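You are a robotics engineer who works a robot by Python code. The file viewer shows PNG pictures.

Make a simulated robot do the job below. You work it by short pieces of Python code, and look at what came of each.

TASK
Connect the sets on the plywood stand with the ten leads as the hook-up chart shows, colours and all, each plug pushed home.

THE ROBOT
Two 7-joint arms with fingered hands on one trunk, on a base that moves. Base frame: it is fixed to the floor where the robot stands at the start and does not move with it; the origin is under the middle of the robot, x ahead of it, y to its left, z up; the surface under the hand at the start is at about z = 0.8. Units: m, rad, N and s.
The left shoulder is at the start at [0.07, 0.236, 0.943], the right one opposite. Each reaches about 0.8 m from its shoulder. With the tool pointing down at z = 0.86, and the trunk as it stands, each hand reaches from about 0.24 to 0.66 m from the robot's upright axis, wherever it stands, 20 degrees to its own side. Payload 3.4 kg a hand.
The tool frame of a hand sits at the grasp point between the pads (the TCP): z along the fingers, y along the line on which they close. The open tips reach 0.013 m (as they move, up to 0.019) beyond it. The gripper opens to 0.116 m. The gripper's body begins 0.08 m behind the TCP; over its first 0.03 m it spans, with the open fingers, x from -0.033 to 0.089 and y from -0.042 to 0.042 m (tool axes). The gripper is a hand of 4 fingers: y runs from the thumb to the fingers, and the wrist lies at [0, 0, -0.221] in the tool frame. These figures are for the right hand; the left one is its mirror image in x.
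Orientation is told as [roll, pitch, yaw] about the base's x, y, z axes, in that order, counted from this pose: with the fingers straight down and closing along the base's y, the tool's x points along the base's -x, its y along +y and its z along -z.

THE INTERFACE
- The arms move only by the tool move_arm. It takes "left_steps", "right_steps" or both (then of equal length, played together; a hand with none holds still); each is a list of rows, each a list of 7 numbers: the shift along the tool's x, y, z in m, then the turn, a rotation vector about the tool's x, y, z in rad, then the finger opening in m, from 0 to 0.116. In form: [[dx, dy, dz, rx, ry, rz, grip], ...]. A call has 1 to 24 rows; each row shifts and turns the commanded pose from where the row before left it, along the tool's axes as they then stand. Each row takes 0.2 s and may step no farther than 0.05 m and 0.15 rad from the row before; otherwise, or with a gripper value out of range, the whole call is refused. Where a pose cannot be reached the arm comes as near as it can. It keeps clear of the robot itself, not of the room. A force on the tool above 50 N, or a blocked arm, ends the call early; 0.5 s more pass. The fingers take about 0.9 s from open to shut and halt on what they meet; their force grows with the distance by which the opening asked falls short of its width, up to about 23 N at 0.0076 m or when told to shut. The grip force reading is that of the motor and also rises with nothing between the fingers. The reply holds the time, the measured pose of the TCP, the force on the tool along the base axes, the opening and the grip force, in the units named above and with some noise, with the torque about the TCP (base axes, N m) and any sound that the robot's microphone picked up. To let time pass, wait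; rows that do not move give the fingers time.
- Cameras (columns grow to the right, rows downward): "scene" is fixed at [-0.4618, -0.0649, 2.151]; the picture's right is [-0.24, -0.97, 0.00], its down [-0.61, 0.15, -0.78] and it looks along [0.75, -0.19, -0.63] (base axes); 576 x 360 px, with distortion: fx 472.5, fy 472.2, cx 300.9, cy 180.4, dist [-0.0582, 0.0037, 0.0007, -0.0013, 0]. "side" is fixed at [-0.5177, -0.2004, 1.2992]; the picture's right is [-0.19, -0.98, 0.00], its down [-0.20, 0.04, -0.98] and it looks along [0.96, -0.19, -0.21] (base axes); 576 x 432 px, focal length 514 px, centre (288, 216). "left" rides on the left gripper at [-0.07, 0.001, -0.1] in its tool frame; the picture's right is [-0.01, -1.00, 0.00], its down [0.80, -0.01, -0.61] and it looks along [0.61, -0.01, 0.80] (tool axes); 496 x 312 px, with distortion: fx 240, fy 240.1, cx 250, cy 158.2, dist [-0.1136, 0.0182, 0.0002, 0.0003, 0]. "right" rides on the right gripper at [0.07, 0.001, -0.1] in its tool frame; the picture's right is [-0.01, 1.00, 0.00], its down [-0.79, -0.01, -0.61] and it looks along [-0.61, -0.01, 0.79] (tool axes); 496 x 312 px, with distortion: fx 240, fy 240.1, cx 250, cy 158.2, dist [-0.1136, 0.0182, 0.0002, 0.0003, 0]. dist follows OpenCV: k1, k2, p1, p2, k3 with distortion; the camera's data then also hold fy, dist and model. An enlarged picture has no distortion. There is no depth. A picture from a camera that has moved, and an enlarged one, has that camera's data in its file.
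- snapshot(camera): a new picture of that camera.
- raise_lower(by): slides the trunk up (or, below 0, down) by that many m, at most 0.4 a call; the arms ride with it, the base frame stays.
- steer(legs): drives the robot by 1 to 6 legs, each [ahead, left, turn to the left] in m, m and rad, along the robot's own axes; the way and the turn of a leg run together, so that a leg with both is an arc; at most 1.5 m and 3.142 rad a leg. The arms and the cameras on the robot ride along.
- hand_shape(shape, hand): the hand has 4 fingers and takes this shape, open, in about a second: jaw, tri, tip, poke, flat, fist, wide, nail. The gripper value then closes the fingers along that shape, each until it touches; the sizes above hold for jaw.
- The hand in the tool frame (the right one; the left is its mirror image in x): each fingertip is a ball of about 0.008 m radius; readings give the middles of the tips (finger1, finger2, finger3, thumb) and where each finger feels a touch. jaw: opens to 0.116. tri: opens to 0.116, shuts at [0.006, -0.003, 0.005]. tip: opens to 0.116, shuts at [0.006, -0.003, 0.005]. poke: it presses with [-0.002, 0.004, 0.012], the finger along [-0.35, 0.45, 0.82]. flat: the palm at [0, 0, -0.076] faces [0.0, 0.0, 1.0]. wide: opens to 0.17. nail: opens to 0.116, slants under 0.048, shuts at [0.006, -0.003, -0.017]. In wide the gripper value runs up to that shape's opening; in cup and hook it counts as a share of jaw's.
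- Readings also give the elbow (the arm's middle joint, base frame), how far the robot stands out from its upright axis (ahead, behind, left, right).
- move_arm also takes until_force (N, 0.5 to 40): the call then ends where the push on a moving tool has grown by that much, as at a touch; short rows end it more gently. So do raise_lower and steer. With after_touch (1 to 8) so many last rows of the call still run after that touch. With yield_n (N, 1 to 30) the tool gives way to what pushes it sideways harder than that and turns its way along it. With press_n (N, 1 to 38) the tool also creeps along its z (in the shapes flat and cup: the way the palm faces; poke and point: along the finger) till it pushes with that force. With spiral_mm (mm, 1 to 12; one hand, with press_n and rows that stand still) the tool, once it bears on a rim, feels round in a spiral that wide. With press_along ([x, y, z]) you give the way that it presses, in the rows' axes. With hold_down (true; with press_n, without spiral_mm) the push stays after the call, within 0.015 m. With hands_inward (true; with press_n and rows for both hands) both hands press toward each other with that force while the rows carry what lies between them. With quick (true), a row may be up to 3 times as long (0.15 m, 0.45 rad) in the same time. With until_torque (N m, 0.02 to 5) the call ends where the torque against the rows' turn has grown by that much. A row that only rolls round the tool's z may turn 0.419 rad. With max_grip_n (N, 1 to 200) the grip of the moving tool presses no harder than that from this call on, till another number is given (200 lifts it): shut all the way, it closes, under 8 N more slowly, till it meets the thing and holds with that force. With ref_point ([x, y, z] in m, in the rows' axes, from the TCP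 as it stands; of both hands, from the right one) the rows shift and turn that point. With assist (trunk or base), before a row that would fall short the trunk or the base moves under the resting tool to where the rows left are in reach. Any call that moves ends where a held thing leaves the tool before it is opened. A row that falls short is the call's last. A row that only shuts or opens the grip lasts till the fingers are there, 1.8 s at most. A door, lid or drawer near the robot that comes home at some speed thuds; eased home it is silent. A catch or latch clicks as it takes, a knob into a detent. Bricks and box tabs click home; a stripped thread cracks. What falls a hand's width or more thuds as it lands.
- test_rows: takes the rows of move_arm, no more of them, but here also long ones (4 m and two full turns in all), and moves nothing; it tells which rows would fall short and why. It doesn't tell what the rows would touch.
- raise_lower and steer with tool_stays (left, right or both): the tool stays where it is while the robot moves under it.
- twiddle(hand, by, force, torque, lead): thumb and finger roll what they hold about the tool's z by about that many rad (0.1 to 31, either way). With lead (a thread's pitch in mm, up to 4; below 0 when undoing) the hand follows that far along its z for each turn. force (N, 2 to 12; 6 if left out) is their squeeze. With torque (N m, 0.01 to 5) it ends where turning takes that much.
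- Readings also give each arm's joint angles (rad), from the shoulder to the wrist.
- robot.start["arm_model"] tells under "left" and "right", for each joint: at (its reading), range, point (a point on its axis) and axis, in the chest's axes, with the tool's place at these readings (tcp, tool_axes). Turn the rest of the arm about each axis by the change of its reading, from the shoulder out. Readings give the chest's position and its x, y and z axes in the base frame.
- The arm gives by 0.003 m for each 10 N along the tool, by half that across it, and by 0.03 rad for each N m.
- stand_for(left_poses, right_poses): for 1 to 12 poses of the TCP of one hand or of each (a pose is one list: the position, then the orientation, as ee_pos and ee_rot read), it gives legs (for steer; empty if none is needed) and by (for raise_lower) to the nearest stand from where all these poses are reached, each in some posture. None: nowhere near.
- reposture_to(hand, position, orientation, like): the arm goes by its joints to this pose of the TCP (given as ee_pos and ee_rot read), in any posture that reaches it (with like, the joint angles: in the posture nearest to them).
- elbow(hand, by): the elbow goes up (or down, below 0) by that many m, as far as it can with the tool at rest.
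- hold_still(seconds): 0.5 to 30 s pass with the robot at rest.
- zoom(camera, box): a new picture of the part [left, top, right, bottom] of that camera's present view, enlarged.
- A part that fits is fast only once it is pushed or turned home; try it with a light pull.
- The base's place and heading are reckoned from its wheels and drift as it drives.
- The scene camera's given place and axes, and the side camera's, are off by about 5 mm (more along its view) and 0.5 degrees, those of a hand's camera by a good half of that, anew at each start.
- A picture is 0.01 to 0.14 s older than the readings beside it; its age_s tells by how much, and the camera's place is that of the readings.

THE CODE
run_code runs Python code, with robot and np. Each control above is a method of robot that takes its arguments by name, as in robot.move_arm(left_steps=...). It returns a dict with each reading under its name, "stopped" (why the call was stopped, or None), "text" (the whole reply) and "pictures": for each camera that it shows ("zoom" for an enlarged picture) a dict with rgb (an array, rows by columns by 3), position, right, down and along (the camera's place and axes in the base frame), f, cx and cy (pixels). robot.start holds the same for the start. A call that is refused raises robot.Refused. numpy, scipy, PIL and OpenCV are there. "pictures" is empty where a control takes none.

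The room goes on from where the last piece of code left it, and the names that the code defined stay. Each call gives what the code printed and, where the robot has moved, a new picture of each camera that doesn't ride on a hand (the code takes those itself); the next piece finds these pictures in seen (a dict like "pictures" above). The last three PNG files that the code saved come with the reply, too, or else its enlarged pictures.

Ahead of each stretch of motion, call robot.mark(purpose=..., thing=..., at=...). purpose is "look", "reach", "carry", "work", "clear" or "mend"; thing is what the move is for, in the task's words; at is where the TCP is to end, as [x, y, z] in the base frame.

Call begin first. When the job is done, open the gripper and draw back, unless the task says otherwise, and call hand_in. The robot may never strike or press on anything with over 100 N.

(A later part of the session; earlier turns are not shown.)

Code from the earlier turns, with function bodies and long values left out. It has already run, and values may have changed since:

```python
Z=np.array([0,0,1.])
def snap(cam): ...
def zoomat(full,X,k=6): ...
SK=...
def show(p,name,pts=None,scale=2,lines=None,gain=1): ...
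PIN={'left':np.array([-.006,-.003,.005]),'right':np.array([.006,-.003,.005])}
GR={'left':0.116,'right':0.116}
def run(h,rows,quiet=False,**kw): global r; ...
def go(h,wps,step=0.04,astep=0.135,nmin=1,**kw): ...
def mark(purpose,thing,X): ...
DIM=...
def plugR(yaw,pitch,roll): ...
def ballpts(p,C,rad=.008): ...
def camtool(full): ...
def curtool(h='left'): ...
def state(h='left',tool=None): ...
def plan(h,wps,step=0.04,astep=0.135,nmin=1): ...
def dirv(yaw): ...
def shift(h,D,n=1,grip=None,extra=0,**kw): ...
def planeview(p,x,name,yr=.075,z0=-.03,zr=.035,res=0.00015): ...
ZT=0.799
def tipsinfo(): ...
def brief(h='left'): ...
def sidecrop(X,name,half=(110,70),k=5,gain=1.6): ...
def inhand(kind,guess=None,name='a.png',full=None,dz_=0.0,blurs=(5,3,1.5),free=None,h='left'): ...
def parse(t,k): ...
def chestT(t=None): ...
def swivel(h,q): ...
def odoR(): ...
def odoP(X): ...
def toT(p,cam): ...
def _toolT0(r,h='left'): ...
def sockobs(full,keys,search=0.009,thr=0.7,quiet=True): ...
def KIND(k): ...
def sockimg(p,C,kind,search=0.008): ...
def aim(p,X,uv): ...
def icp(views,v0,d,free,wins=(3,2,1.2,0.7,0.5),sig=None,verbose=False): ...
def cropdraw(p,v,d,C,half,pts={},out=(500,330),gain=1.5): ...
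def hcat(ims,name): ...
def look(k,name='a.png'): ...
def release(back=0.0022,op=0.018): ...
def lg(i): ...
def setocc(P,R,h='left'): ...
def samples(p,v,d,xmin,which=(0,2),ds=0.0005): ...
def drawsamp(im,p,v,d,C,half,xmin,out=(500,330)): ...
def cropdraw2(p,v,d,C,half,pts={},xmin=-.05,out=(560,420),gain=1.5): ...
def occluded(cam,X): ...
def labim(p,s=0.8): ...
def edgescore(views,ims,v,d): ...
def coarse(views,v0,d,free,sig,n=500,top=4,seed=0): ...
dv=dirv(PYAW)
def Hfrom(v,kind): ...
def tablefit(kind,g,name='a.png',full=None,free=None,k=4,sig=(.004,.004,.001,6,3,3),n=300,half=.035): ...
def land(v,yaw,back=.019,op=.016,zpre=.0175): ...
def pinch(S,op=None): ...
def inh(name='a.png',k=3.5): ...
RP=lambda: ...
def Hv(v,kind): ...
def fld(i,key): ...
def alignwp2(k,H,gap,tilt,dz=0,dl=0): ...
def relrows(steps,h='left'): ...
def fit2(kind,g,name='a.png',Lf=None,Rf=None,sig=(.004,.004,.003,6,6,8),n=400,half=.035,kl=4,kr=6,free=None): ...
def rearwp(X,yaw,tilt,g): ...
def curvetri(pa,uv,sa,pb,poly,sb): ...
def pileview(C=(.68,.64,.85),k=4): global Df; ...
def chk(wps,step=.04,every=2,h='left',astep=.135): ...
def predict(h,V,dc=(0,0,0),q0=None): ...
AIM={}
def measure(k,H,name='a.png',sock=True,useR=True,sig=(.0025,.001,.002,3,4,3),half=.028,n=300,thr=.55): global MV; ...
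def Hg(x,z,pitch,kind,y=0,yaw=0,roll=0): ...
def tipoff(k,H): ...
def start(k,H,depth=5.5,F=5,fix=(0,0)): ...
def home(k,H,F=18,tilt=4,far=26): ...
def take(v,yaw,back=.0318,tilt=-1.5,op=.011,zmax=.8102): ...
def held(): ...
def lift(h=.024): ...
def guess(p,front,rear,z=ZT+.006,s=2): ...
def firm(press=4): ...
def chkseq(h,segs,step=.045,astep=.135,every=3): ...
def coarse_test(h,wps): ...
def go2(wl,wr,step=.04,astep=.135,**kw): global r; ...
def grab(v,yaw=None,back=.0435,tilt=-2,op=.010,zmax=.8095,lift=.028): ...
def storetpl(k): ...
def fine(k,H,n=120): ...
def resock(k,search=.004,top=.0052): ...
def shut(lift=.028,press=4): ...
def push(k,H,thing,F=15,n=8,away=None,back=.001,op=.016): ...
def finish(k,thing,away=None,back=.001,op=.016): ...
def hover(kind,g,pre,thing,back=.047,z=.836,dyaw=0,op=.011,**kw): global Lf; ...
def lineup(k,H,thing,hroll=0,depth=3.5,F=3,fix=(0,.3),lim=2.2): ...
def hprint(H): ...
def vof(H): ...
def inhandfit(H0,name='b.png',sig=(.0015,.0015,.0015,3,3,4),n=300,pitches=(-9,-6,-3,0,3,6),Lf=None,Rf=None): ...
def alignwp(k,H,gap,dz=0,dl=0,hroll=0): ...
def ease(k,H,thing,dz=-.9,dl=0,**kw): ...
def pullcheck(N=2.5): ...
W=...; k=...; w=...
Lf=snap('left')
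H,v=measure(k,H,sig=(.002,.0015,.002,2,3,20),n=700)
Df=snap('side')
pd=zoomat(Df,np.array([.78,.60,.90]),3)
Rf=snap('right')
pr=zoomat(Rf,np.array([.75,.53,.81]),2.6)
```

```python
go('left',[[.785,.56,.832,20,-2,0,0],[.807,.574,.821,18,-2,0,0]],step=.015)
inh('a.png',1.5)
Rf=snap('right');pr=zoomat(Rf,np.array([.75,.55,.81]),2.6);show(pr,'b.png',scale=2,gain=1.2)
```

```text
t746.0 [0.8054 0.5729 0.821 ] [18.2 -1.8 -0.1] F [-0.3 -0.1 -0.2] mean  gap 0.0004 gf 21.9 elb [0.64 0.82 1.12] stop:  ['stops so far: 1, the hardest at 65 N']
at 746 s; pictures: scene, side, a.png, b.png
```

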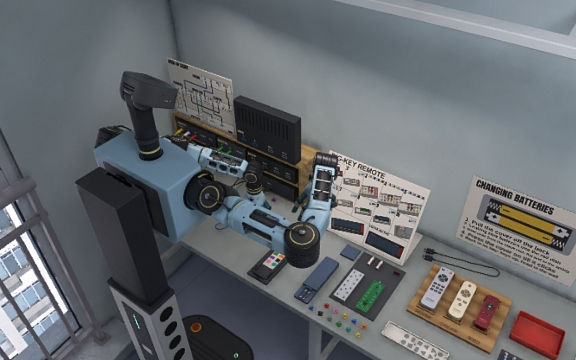

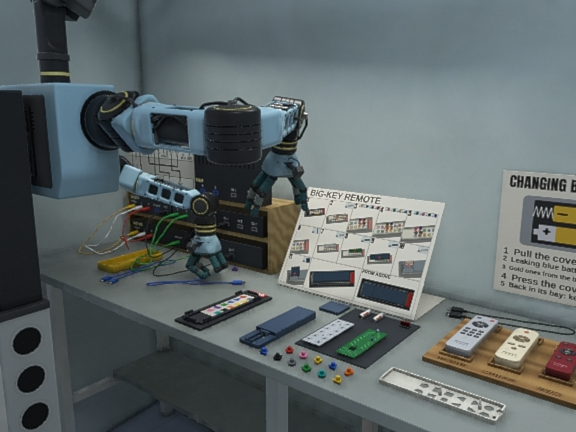

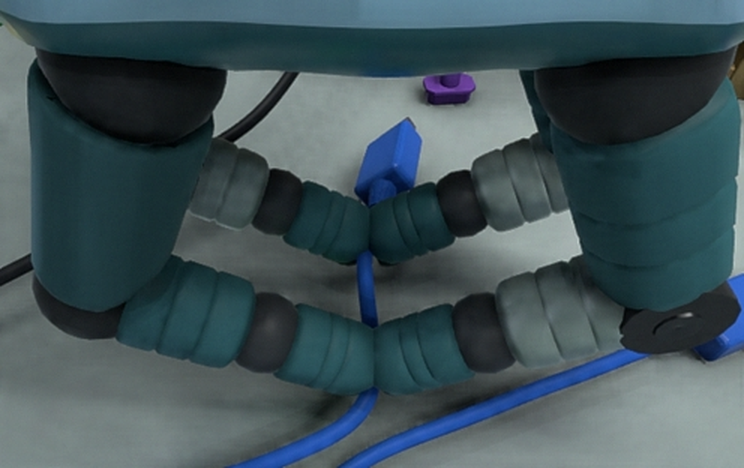

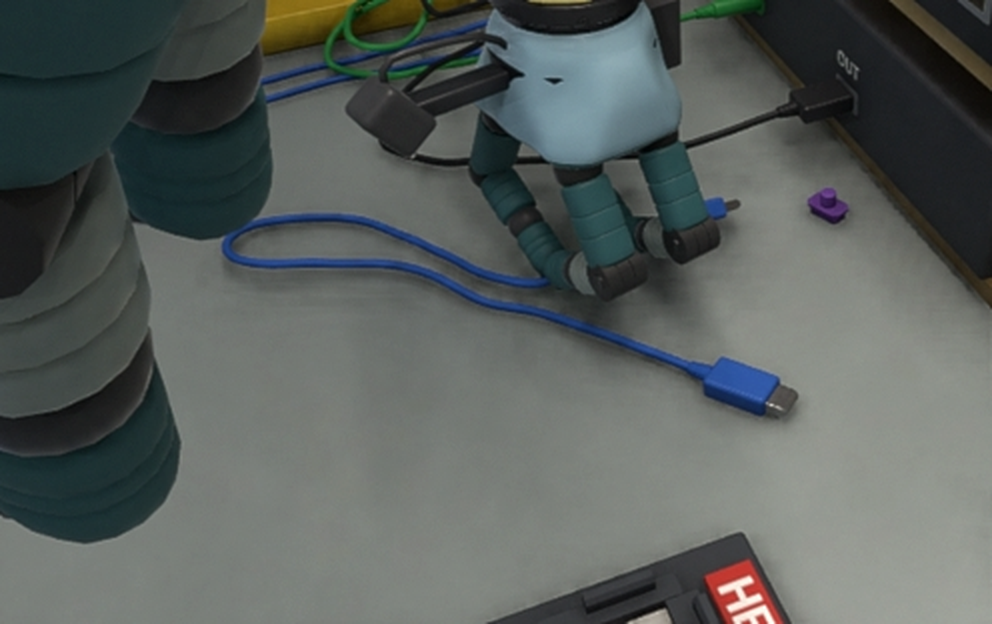

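```python
import inspect
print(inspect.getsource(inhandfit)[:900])
Lf=snap('left');Rf=snap('right')
p,a=state('left');print(p,a,GR)
show(Lf,'a.png',scale=2)
pz=zoomat(Rf,p+np.array([0.0,0,-.01]),3);show(pz,'b.png',scale=2)
print(DIM)
print(PIN)
```

```text
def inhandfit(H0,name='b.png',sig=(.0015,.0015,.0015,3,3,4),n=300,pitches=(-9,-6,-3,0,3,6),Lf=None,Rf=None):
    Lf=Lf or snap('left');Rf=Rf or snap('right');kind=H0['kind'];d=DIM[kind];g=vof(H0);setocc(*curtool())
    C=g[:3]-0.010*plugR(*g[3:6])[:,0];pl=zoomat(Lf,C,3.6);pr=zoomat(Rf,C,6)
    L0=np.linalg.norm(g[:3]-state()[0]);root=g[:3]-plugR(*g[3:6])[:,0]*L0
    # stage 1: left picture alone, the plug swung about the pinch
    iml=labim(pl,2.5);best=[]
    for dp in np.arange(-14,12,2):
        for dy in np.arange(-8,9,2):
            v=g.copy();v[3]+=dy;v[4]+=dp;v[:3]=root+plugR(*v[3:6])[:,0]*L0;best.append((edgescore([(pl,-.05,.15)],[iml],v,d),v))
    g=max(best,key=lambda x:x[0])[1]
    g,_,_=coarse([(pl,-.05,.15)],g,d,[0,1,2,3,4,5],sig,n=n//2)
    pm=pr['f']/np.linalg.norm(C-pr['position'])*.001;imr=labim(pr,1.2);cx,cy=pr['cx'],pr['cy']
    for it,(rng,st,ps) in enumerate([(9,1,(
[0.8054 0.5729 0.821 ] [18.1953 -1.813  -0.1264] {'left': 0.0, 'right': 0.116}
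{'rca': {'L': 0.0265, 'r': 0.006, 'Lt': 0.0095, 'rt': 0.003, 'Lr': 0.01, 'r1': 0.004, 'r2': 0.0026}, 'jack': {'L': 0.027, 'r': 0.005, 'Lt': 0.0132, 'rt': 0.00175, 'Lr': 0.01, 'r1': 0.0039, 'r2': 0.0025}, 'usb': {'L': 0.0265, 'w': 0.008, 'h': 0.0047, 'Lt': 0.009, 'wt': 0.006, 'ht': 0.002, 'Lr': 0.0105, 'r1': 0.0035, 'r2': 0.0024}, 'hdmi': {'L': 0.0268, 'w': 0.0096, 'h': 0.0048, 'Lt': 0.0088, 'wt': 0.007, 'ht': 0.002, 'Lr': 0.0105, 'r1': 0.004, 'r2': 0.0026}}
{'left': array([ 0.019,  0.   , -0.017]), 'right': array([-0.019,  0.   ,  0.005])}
at 746 s; pictures: a.png, b.png
```

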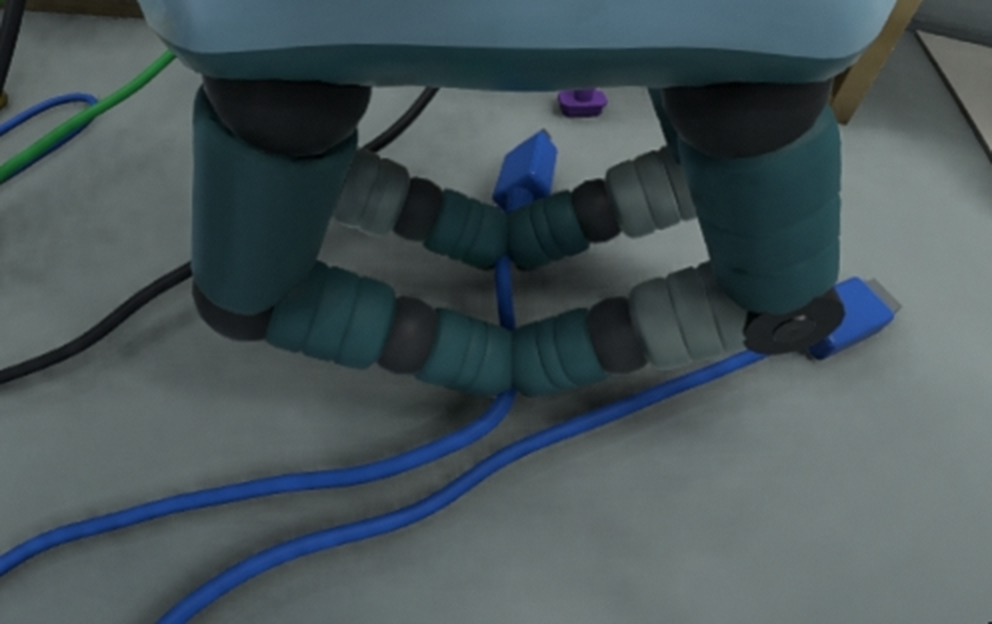

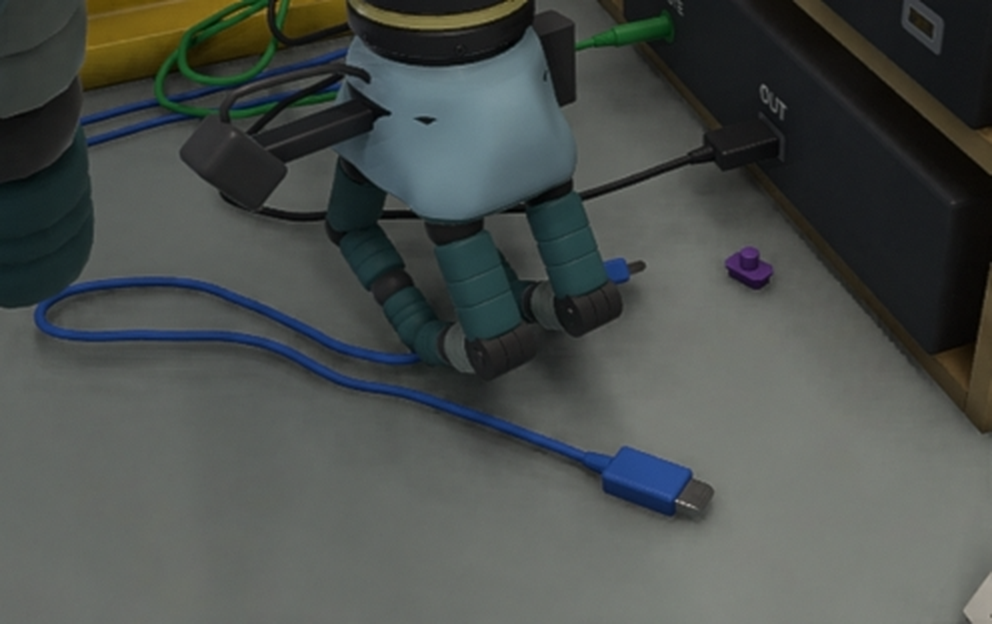

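```python
mark('mend','blue lead plug',[0.805,0.570,0.811])
go('left',[[0.806,0.570,0.813,-10,-3,0,0]],step=.02,astep=.1)
tipsinfo()
Lf=snap('left');Rf=snap('right')
p,a=state('left')
show(Lf,'a.png',scale=2)
pz=zoomat(Rf,p+np.array([0.02,0,-.01]),5);show(pz,'b.png',scale=2)
```

```text
t747.7 [0.8053 0.5706 0.8144] [-9.9 -3.3 -0.1] F [-0.2 -0.4 -0.4] mean  gap 0.0004 gf 22.4 elb [0.65 0.82 1.13] stop:  ['stops so far: 1, the hardest at 65 N']
   tips [[-0.0187, 0.0054, -0.0165], [0.0187, 0.0067, -0.0175], [0.0191, -0.0046, -0.0168], [-0.0192, -0.0034, -0.0158]] touch None
at 748 s; pictures: scene, side, a.png, b.png
```

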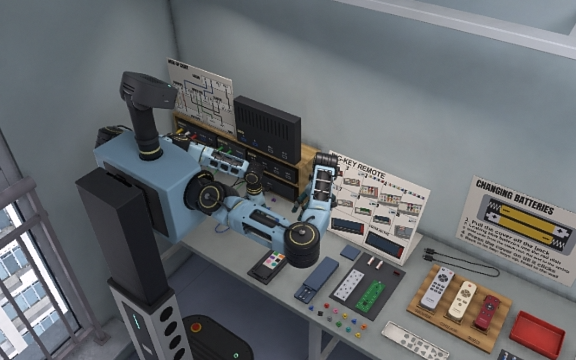

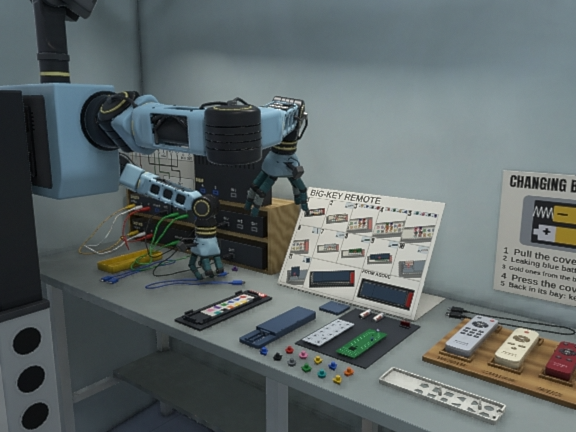

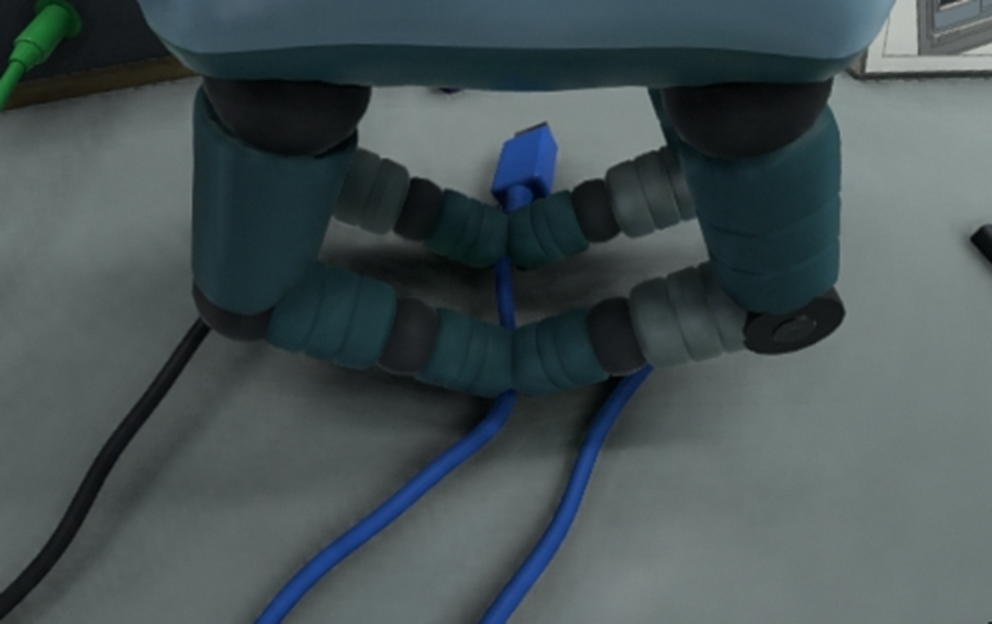

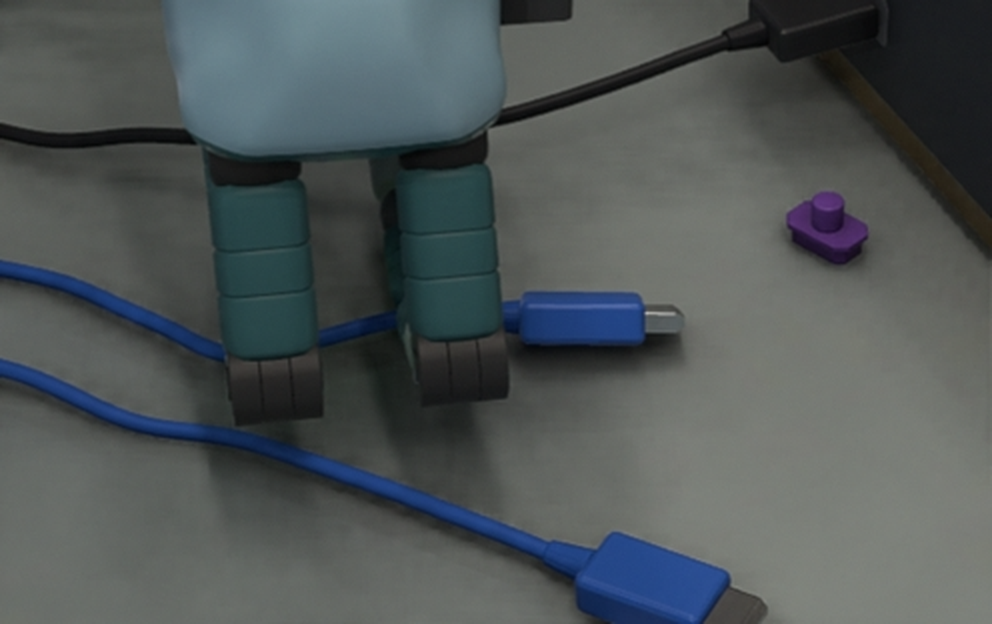

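```python
shift('left',[0,0,-.005],n=3,until_force=3)
g0=GR['left']
run('left',[[0,0,0,0,0,0,.012],[0,0,0,0,0,0,.022],[0,0,0,0,0,0,.028],[0,0,0,0,0,0,.028]])
tipsinfo()
Lf=snap('left');Rf=snap('right')
p,a=state('left')
show(Lf,'a.png',scale=2)
pz=zoomat(Rf,p+np.array([0.02,0,-.01]),5);show(pz,'b.png',scale=2)
```

```text
t748.8 [0.8057 0.5686 0.8087] [-9.9 -3.2 -0.2] F [ 0.3 -0.6 -0.7] mean  gap 0.0004 gf 22.0 elb [0.64 0.82 1.12] stop:  ['stops so far: 1, the hardest at 65 N']
t750.9 [0.8057 0.5685 0.8071] [-9.9 -3.2 -0.2] F [-0.1 -0.3 -0.1] mean [-0.2  0.   0. ] gap 0.0271 gf 0.0 elb [0.64 0.82 1.12] stop:  ['stops so far: 1, the hardest at 65 N']
   tips [[-0.0193, 0.0216, -0.0166], [0.019, 0.022, -0.0172], [0.019, -0.0221, -0.0165], [-0.019, -0.0219, -0.0171]] touch None
at 751 s; pictures: scene, side, a.png, b.png
```

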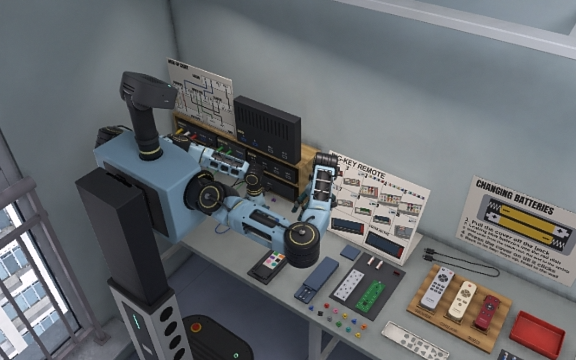

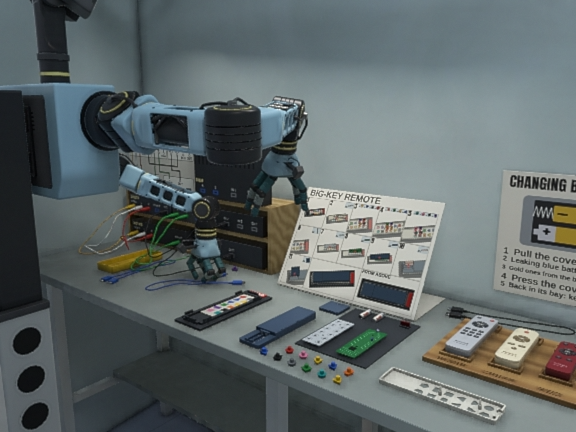

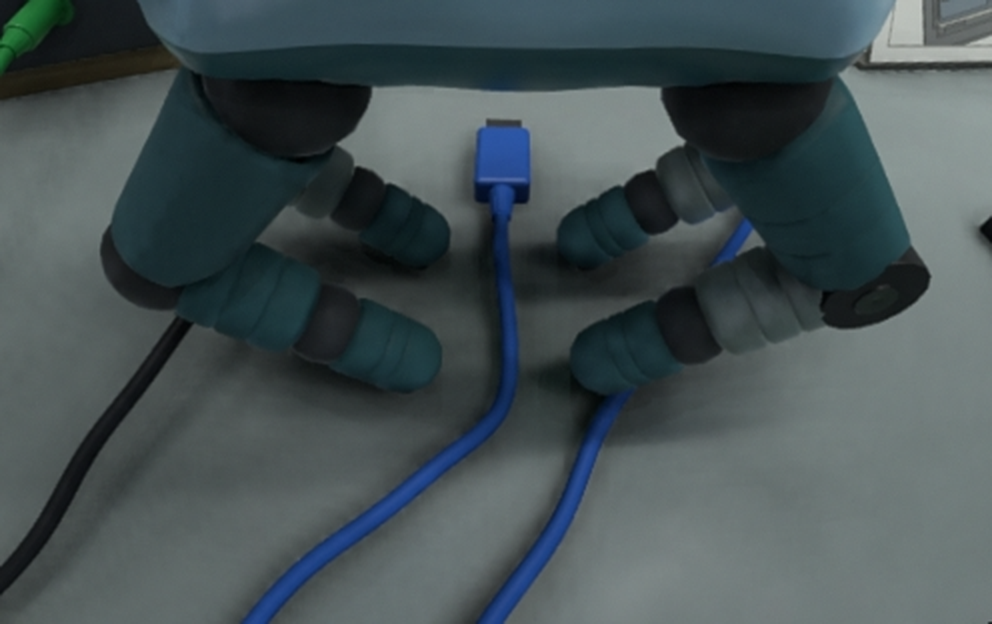

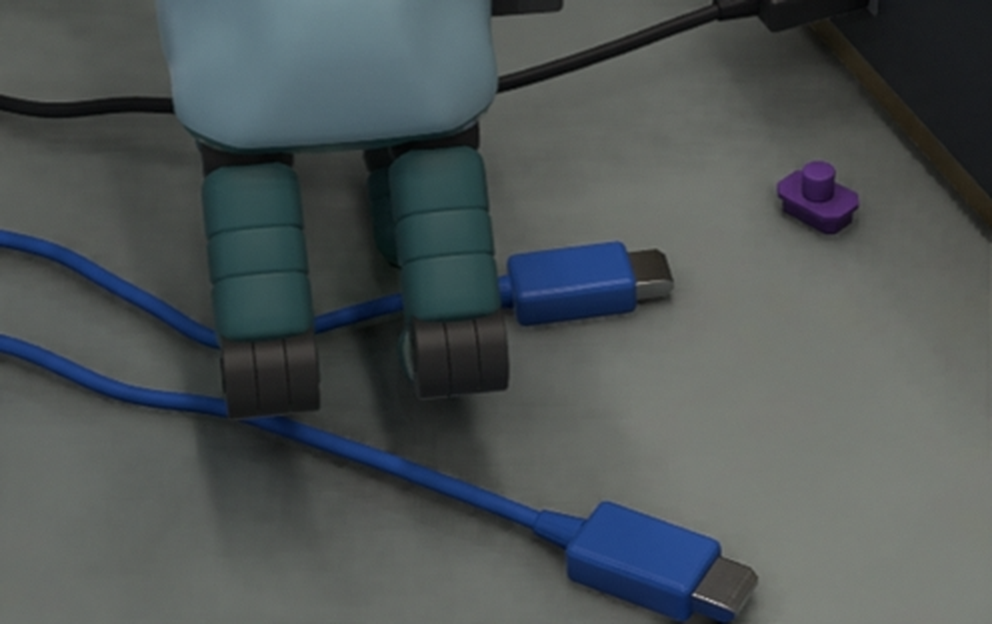

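```python
kind=KIND('SB');print(kind)
p,a=state('left')
g=[*(p[:2]+.044*dirv(a[0])[:2]),ZT+.0047,a[0],0,0]
v=tablefit(kind,[g[0],g[1],g[3]],name='a.png',full=Lf,sig=(.003,.003,.001,5,3,3),n=250)
print(v, (v[:3]-p)@dirv(a[0]), (v[:3]-p)@np.cross(Z,dirv(a[0])))
pz=zoomat(Rf,SK['SB']+[0,0.02,-.03],2);show(pz,'b.png',scale=2,pts={k:SK[k] for k in ['SB','SA','hP','S2']},gain=1.5)
```

```text
usb
on table [  0.8499   0.5613   0.8037 -10.9729   0.       0.    ] [(168, 0.08, -0.06)] 0.77
[  0.8499   0.5613   0.8037 -10.9729   0.       0.    ] 0.04478901879718871 0.0005042681194275608
at 751 s; pictures: a.png, b.png
```

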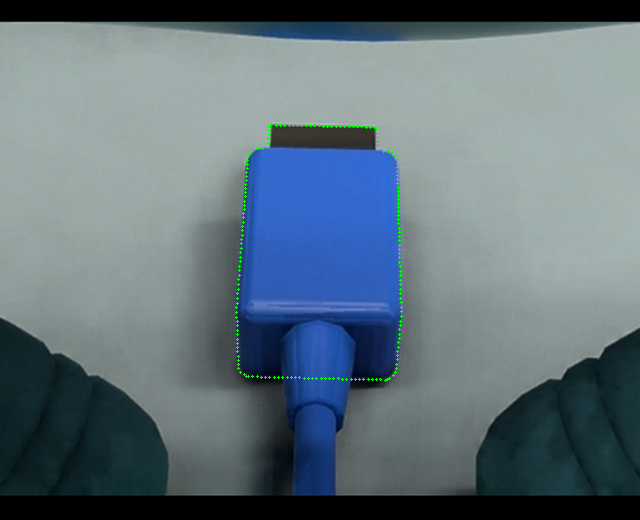

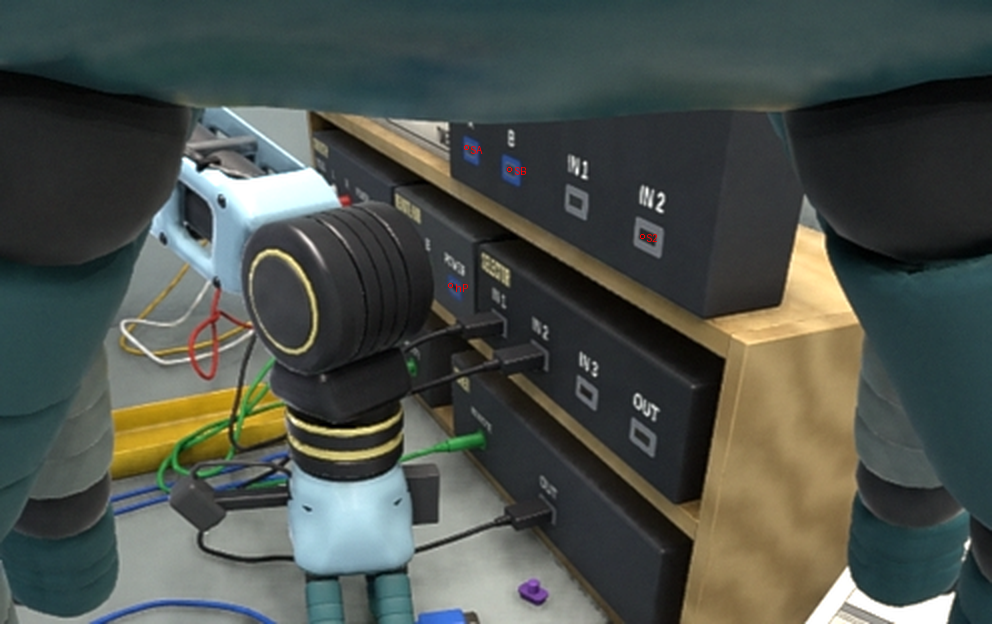

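```python
S=v[:3]-.0215*dirv(v[3])
mark('reach','blue lead plug',[S[0],S[1],.807])
go('left',[[S[0],S[1],.8095,v[3],-1,0,.028]],step=.013,astep=.07)
pinch(S);tipsinfo()
shift('left',[0,0,0],n=1,grip=0,press_n=3,max_grip_n=6,extra=2);tipsinfo()
firm(press=3)
Lf=snap('left');Rf=snap('right')
p,a=state('left')
show(zoomat(Lf,p,2.2),'a.png',scale=2)
pz=zoomat(Rf,p+np.array([0.01,0,-.005]),6);show(pz,'b.png',scale=2)
```

```text
t751.9 [0.8293 0.565  0.81  ] [-11.3  -1.3  -0. ] F [-0.2 -0.1  0.7] mean  gap 0.0272 gf 0.0 elb [0.64 0.8  1.13] stop:  ['stops so far: 1, the hardest at 65 N']
t753.4 [0.8282 0.5652 0.8087] [-11.4  -1.3  -0.1] F [-0.1  0.1  0.5] mean  gap 0.0273 gf 0.0 elb [0.64 0.8  1.12] stop: stopped in row 4 (left hand): the force on the tool changed by as much as was asked; the c ['stops so far: 1, the hardest at 65 N']
   tips [[-0.0193, 0.0216, -0.0166], [0.019, 0.022, -0.0172], [0.019, -0.0221, -0.0165], [-0.019, -0.0219, -0.0171]] touch [None, None, [0.0221, -0.0204, -0.0073], None]
t755.6 [0.8276 0.5651 0.8082] [-11.4  -1.3  -0.2] F [ 1.2 -0.9  4.4] mean [-0.5 -0.1  1.4] gap 0.0002 gf 5.1 elb [0.65 0.8  1.13] stop:  ['stops so far: 1, the hardest at 65 N']
   tips [[-0.019, 0.0087, -0.0171], [0.0194, 0.0157, -0.0177], [0.0196, -0.0132, -0.0191], [-0.0189, -0.0054, -0.0167]] touch [[-0.0163, 0.0031, -0.012], [0.0185, 0.0095, -0.0158], [0.0185, -0.0085, -0.0181], None]
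t756.6 [0.8283 0.5664 0.8068] [-11.1  -1.3  -0.1] F [-0.3  0.3  2.3] mean [-0.1 -0.2  1.8] gap 0.0003 gf 21.7 elb [0.64 0.8  1.13] stop:  ['stops so far: 1, the hardest at 65 N']
   tips [[-0.0191, 0.0072, -0.0163], [0.0187, 0.014, -0.0181], [0.0188, -0.0135, -0.0189], [-0.0195, -0.0041, -0.0175]] touch [None, [0.0189, 0.0091, -0.018], [0.0191, -0.0084, -0.0188], None]
at 757 s; pictures: scene, side, a.png, b.png
```

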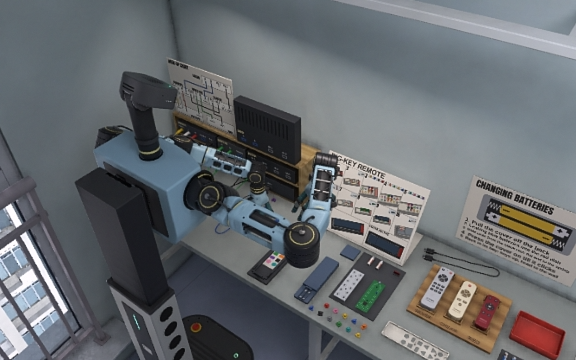

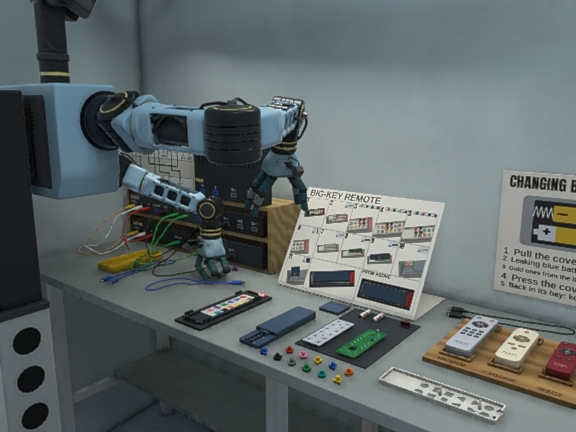

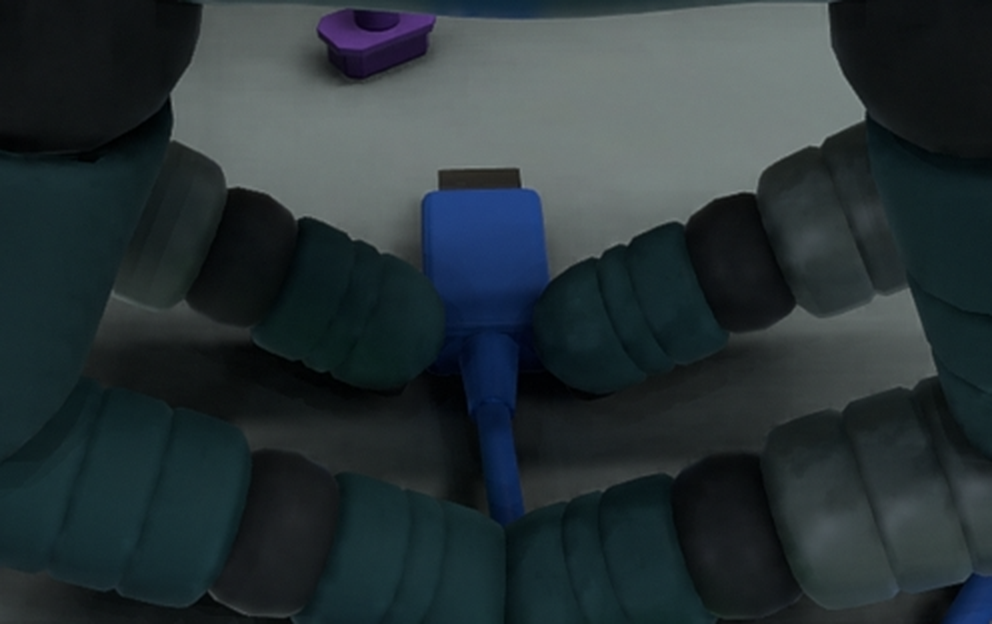

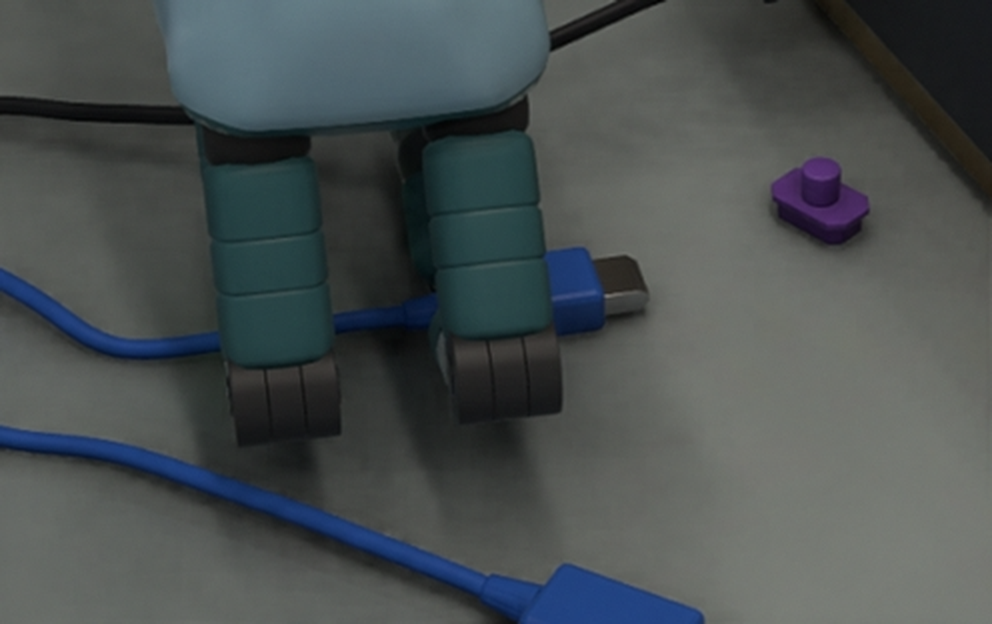

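```python
mark('carry','blue lead plug',SK['SB']-dv*.05)
shift('left',[0,0,.032],n=4);tipsinfo()
H0=inhandfit(Hg(22,4,0,'usb',y=0,yaw=0,roll=0),name='b.png')
inh('a.png',2.2)
```

```text
t757.9 [0.8255 0.5677 0.8372] [-11.2  -1.4  -0.1] F [ 0.1  0.4 -0.9] mean  gap 0.0003 gf 21.9 elb [0.65 0.82 1.14] stop:  ['stops so far: 1, the hardest at 65 N']
   tips [[-0.0191, 0.0072, -0.0163], [0.0187, 0.014, -0.0181], [0.0188, -0.0135, -0.0189], [-0.0195, -0.0041, -0.0175]] touch [None, [0.0175, 0.0087, -0.0178], [0.0188, -0.0085, -0.0191], None]
in hand [22.9 -1.2  1.6] [ 2.2  0.  -0.5]
[ 0.8481  0.5644  0.835  -9.0194 -1.3489 -0.5792] [(109, 0.06, -0.02), (107, 0.06, -0.05)] 1.41 right shift mm 7.3 0.0
at 766 s; pictures: scene, side, b.png, a.png
```

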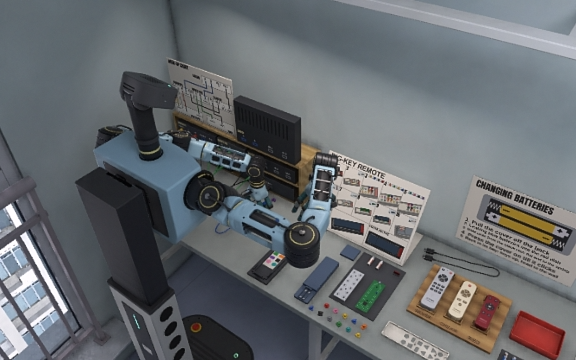

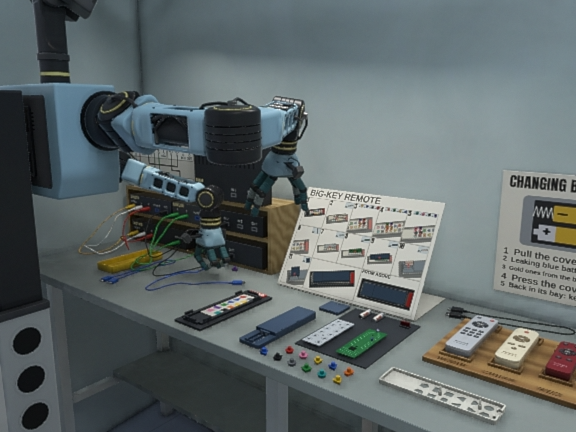

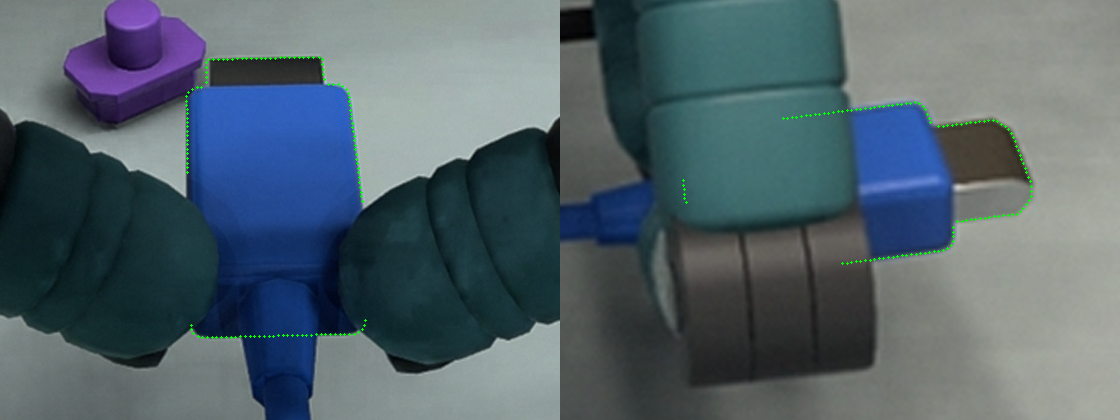

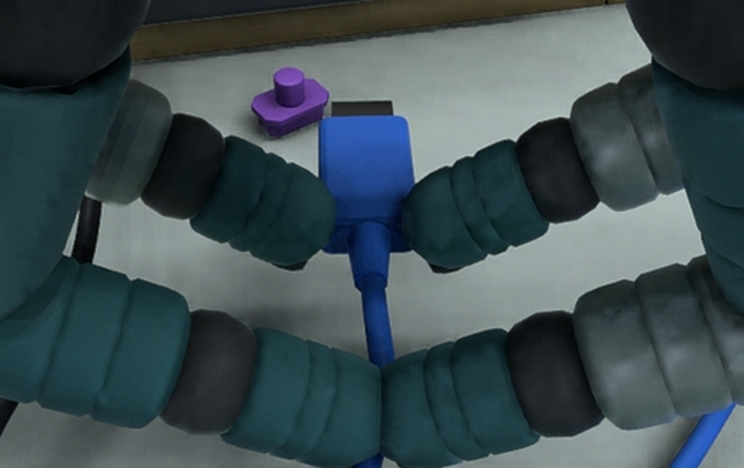

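```python
k='SB'
w=alignwp2(k,H0,.022,4);print(np.round(w,4))
W=[[0.812,0.562,0.90,-8,0,0,0],[0.822,0.59,0.985,-4,2,0,0],[0.85,0.655,1.025,w[3],4,0,0],w]
chk(W)
```

```text
[ 0.8818  0.6793  1.0284 -0.9227  4.      0.      0.    ]
8 every row is in reach
left fingertips at the last pose, as now bent (base frame): [[1.063, -0.201, 1.028], [1.081, -0.235, 1.032], [1.102, -0.217, 1.033], [1.071, -0.194, 1.028]]
[[ 0.82  0.56  0.86  0.65  0.82  1.14  0.    1.08  0.05 -1.58  1.14  1.15 -1.35 -0.63]
 [ 0.81  0.57  0.93  0.67  0.85  1.17  0.    1.19  0.15 -1.52  1.4   1.19 -1.5  -0.45]
 [ 0.83  0.61  1.    0.67  0.88  1.2   0.    1.28  0.29 -1.43  1.56  1.25 -1.6  -0.39]
 [ 0.87  0.67  1.03  0.66  0.92  1.21  0.    1.32  0.43 -1.38  1.56  1.28 -1.62 -0.51]]
at 769 s; pictures: scene, side
```

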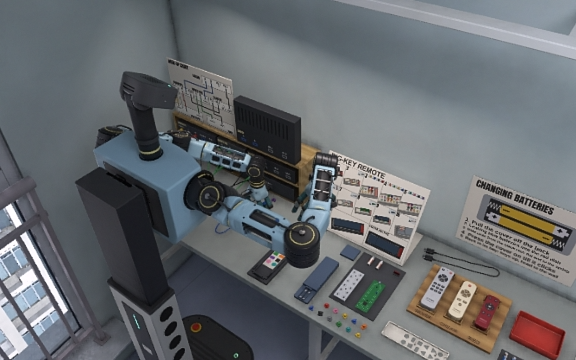

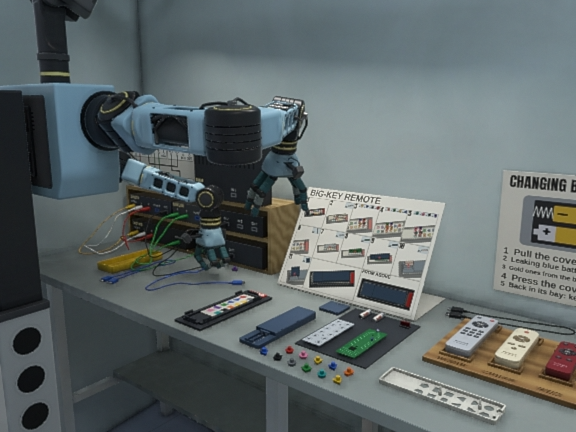

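```python
W[-1][2]-=.002
go('left',W,step=.035);tipsinfo()
H,v=measure(k,H0,sig=(.001,.001,.001,2,2,3),n=300)
Rf=snap('right');show(zoomat(Rf,SK[k]+[-.03,0,.03],2.5),'b.png',scale=2,gain=1.4)
```

```text
t775.0 [0.8827 0.6795 1.0277] [-0.9  4.5  0.3] F [-0.5 -0.4 -0.4] mean  gap 0.0003 gf 21.9 elb [0.67 0.93 1.22] stop:  ['stops so far: 1, the hardest at 65 N']
   tips [[-0.0191, 0.0072, -0.0163], [0.0187, 0.014, -0.0181], [0.0188, -0.0135, -0.0189], [-0.0195, -0.0041, -0.0175]] touch [None, [0.0183, 0.0093, -0.0184], [0.0187, -0.0078, -0.0186], None]
socket off prior by [ 1.5 -0.7  0.2]
right cam socket off (mm) [0.4 1.8] 0.89
in hand [23.6 -1.2  3. ] [3.7 5.9 4.9] | world ang [ 2.8 10.4  5. ] | socket-tip (ahead,left,up) [21.1  0.4  1.2] [(84, 0.11, -0.04), (53, 0.17, -0.05)] 0.85
at 783 s; pictures: scene, side, a.png, b.png
```

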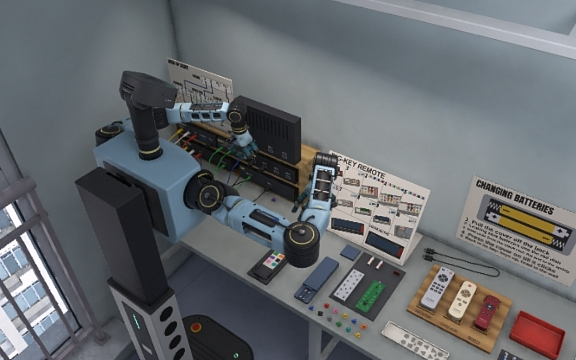

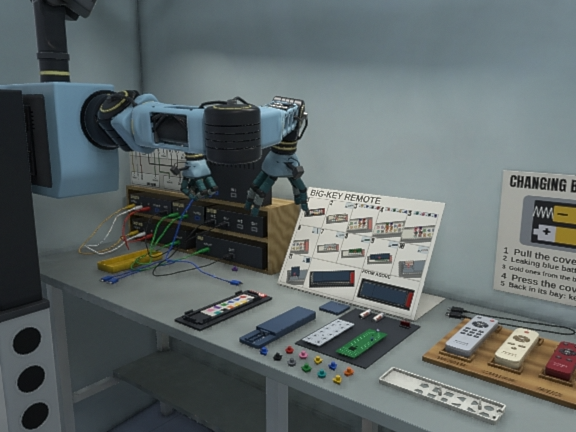

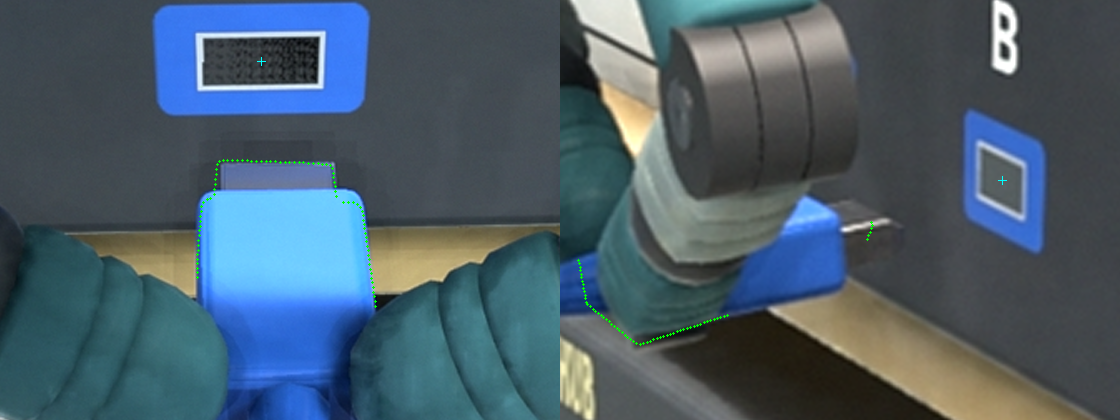

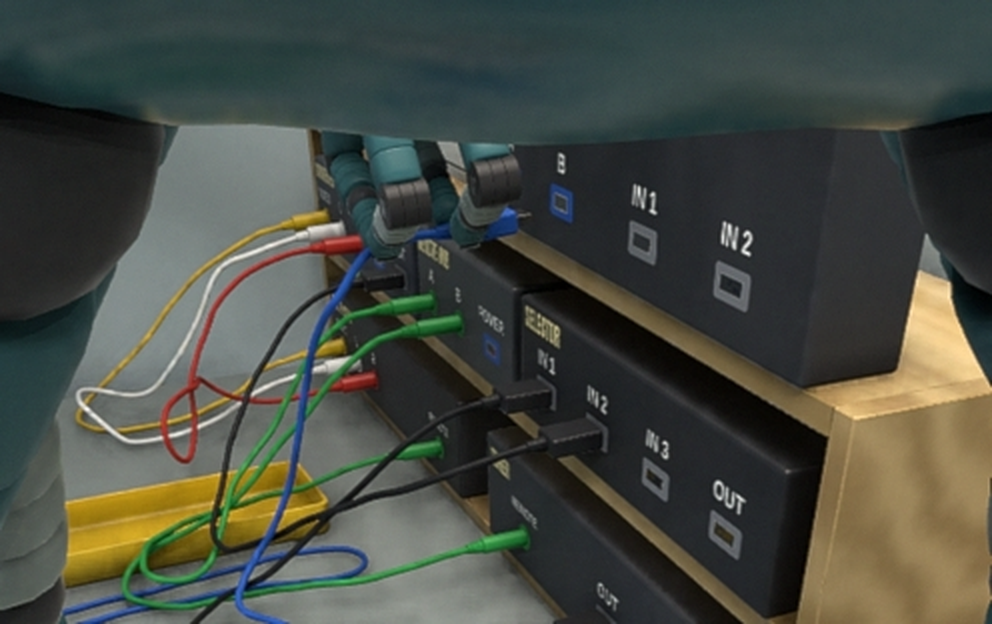

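```python
Lf=snap('left');setocc(*curtool());v0=vof(H0);print(v0)
Cl=v0[:3]-.004*dirv(v0[3]);pl=zoomat(Lf,Cl,3.6)
Rf=snap('right');C=(SK[k]+v0[:3])/2-[.005,0,0];pr=zoomat(Rf,C,6)
for a_ in('right','down','along'): pr[a_]=AIM['R']@pr[a_]
hcat([cropdraw2(pl,v0,DIM['usb'],Cl+[0,0,.004],.028,{k:SK[k]},-.03),cropdraw2(pr,v0,DIM['usb'],C-[.008,0,0],.04,{k:SK[k]},-.03)],'a.png')
H1=inhandfit(H0,name='b.png',Lf=Lf,Rf=Rf,sig=(.0008,.0008,.0008,2,2,2))
```

```text
[ 0.9055  0.68    1.0279  1.3225  4.5254 -0.3418]
in hand [22.6 -1.   1.6] [ 1.4 -0.5 -0.3]
[ 0.9053  0.6798  1.0278  0.5475  3.9639 -0.1189] [(108, 0.06, -0.02), (5, 0.16, 0.02)] 0.93 right shift mm -3.0 8.3
at 794 s; pictures: a.png, b.png
```

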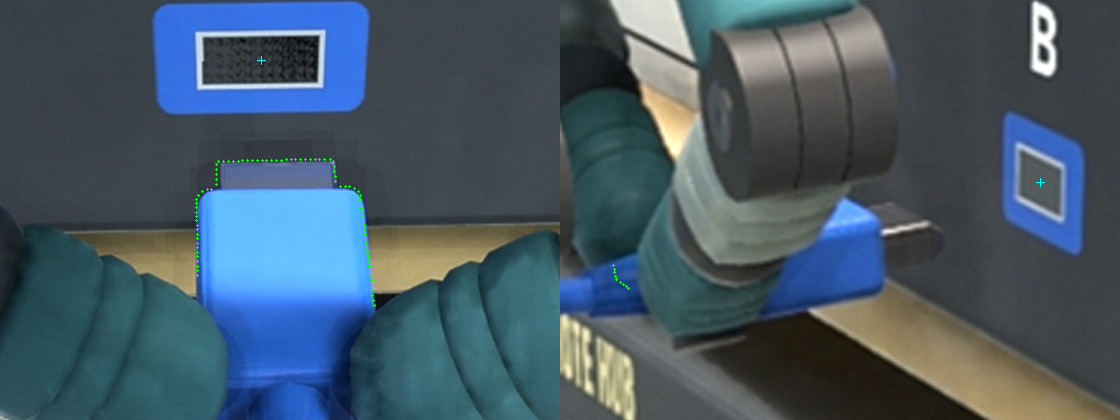

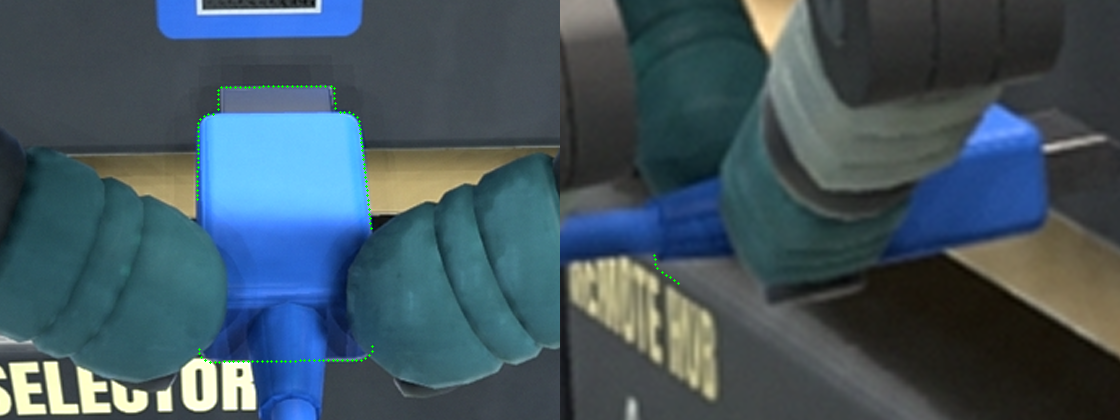

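```python
H=H1;storetpl(k)
mark('work','blue lead into screen B',SK[k]-dv*.023)
go('left',[alignwp2(k,H,.004,4)],step=.008,astep=.05)
resock(k);print(tipoff(k,H))
def look2(k,H,name='a.png'):
    Lf=snap('left');Rf=snap('right');v0=vof(H);OCC0=None
    pl=zoomat(Lf,SK[k]-[.008,0,0],4.5);pr=zoomat(Rf,SK[k]-[.008,0,0],6)
    for a_ in('right','down','along'): pr[a_]=AIM['R']@pr[a_]
    setocc(*curtool());d=DIM[H['kind']];tip=v0[:3]+plugR(*v0[3:6])[:,0]*d['Lt']
    hcat([cropdraw2(pl,v0,d,SK[k]-[.008,0,0],.022,{k:SK[k],'t':tip},-.03),cropdraw2(pr,v0,d,SK[k]-[.008,0,0],.022,{k:SK[k],'t':tip},-.03)],name)
look2(k,H)
```

```text
t799.0 [0.8994 0.6797 1.03  ] [ 0.1  4.  -0.2] F [-0.9  0.3 -1.2] mean  gap 0.0003 gf 21.8 elb [0.67 0.92 1.22] stop:  ['stops so far: 1, the hardest at 65 N']
socket re-found, moved [ 0.1 -0.5  0.1] 0.98
(array([ 5.2944, -0.1397, -0.9824]), np.float64(3.5172750667311257))
at 799 s; pictures: scene, side, a.png
```

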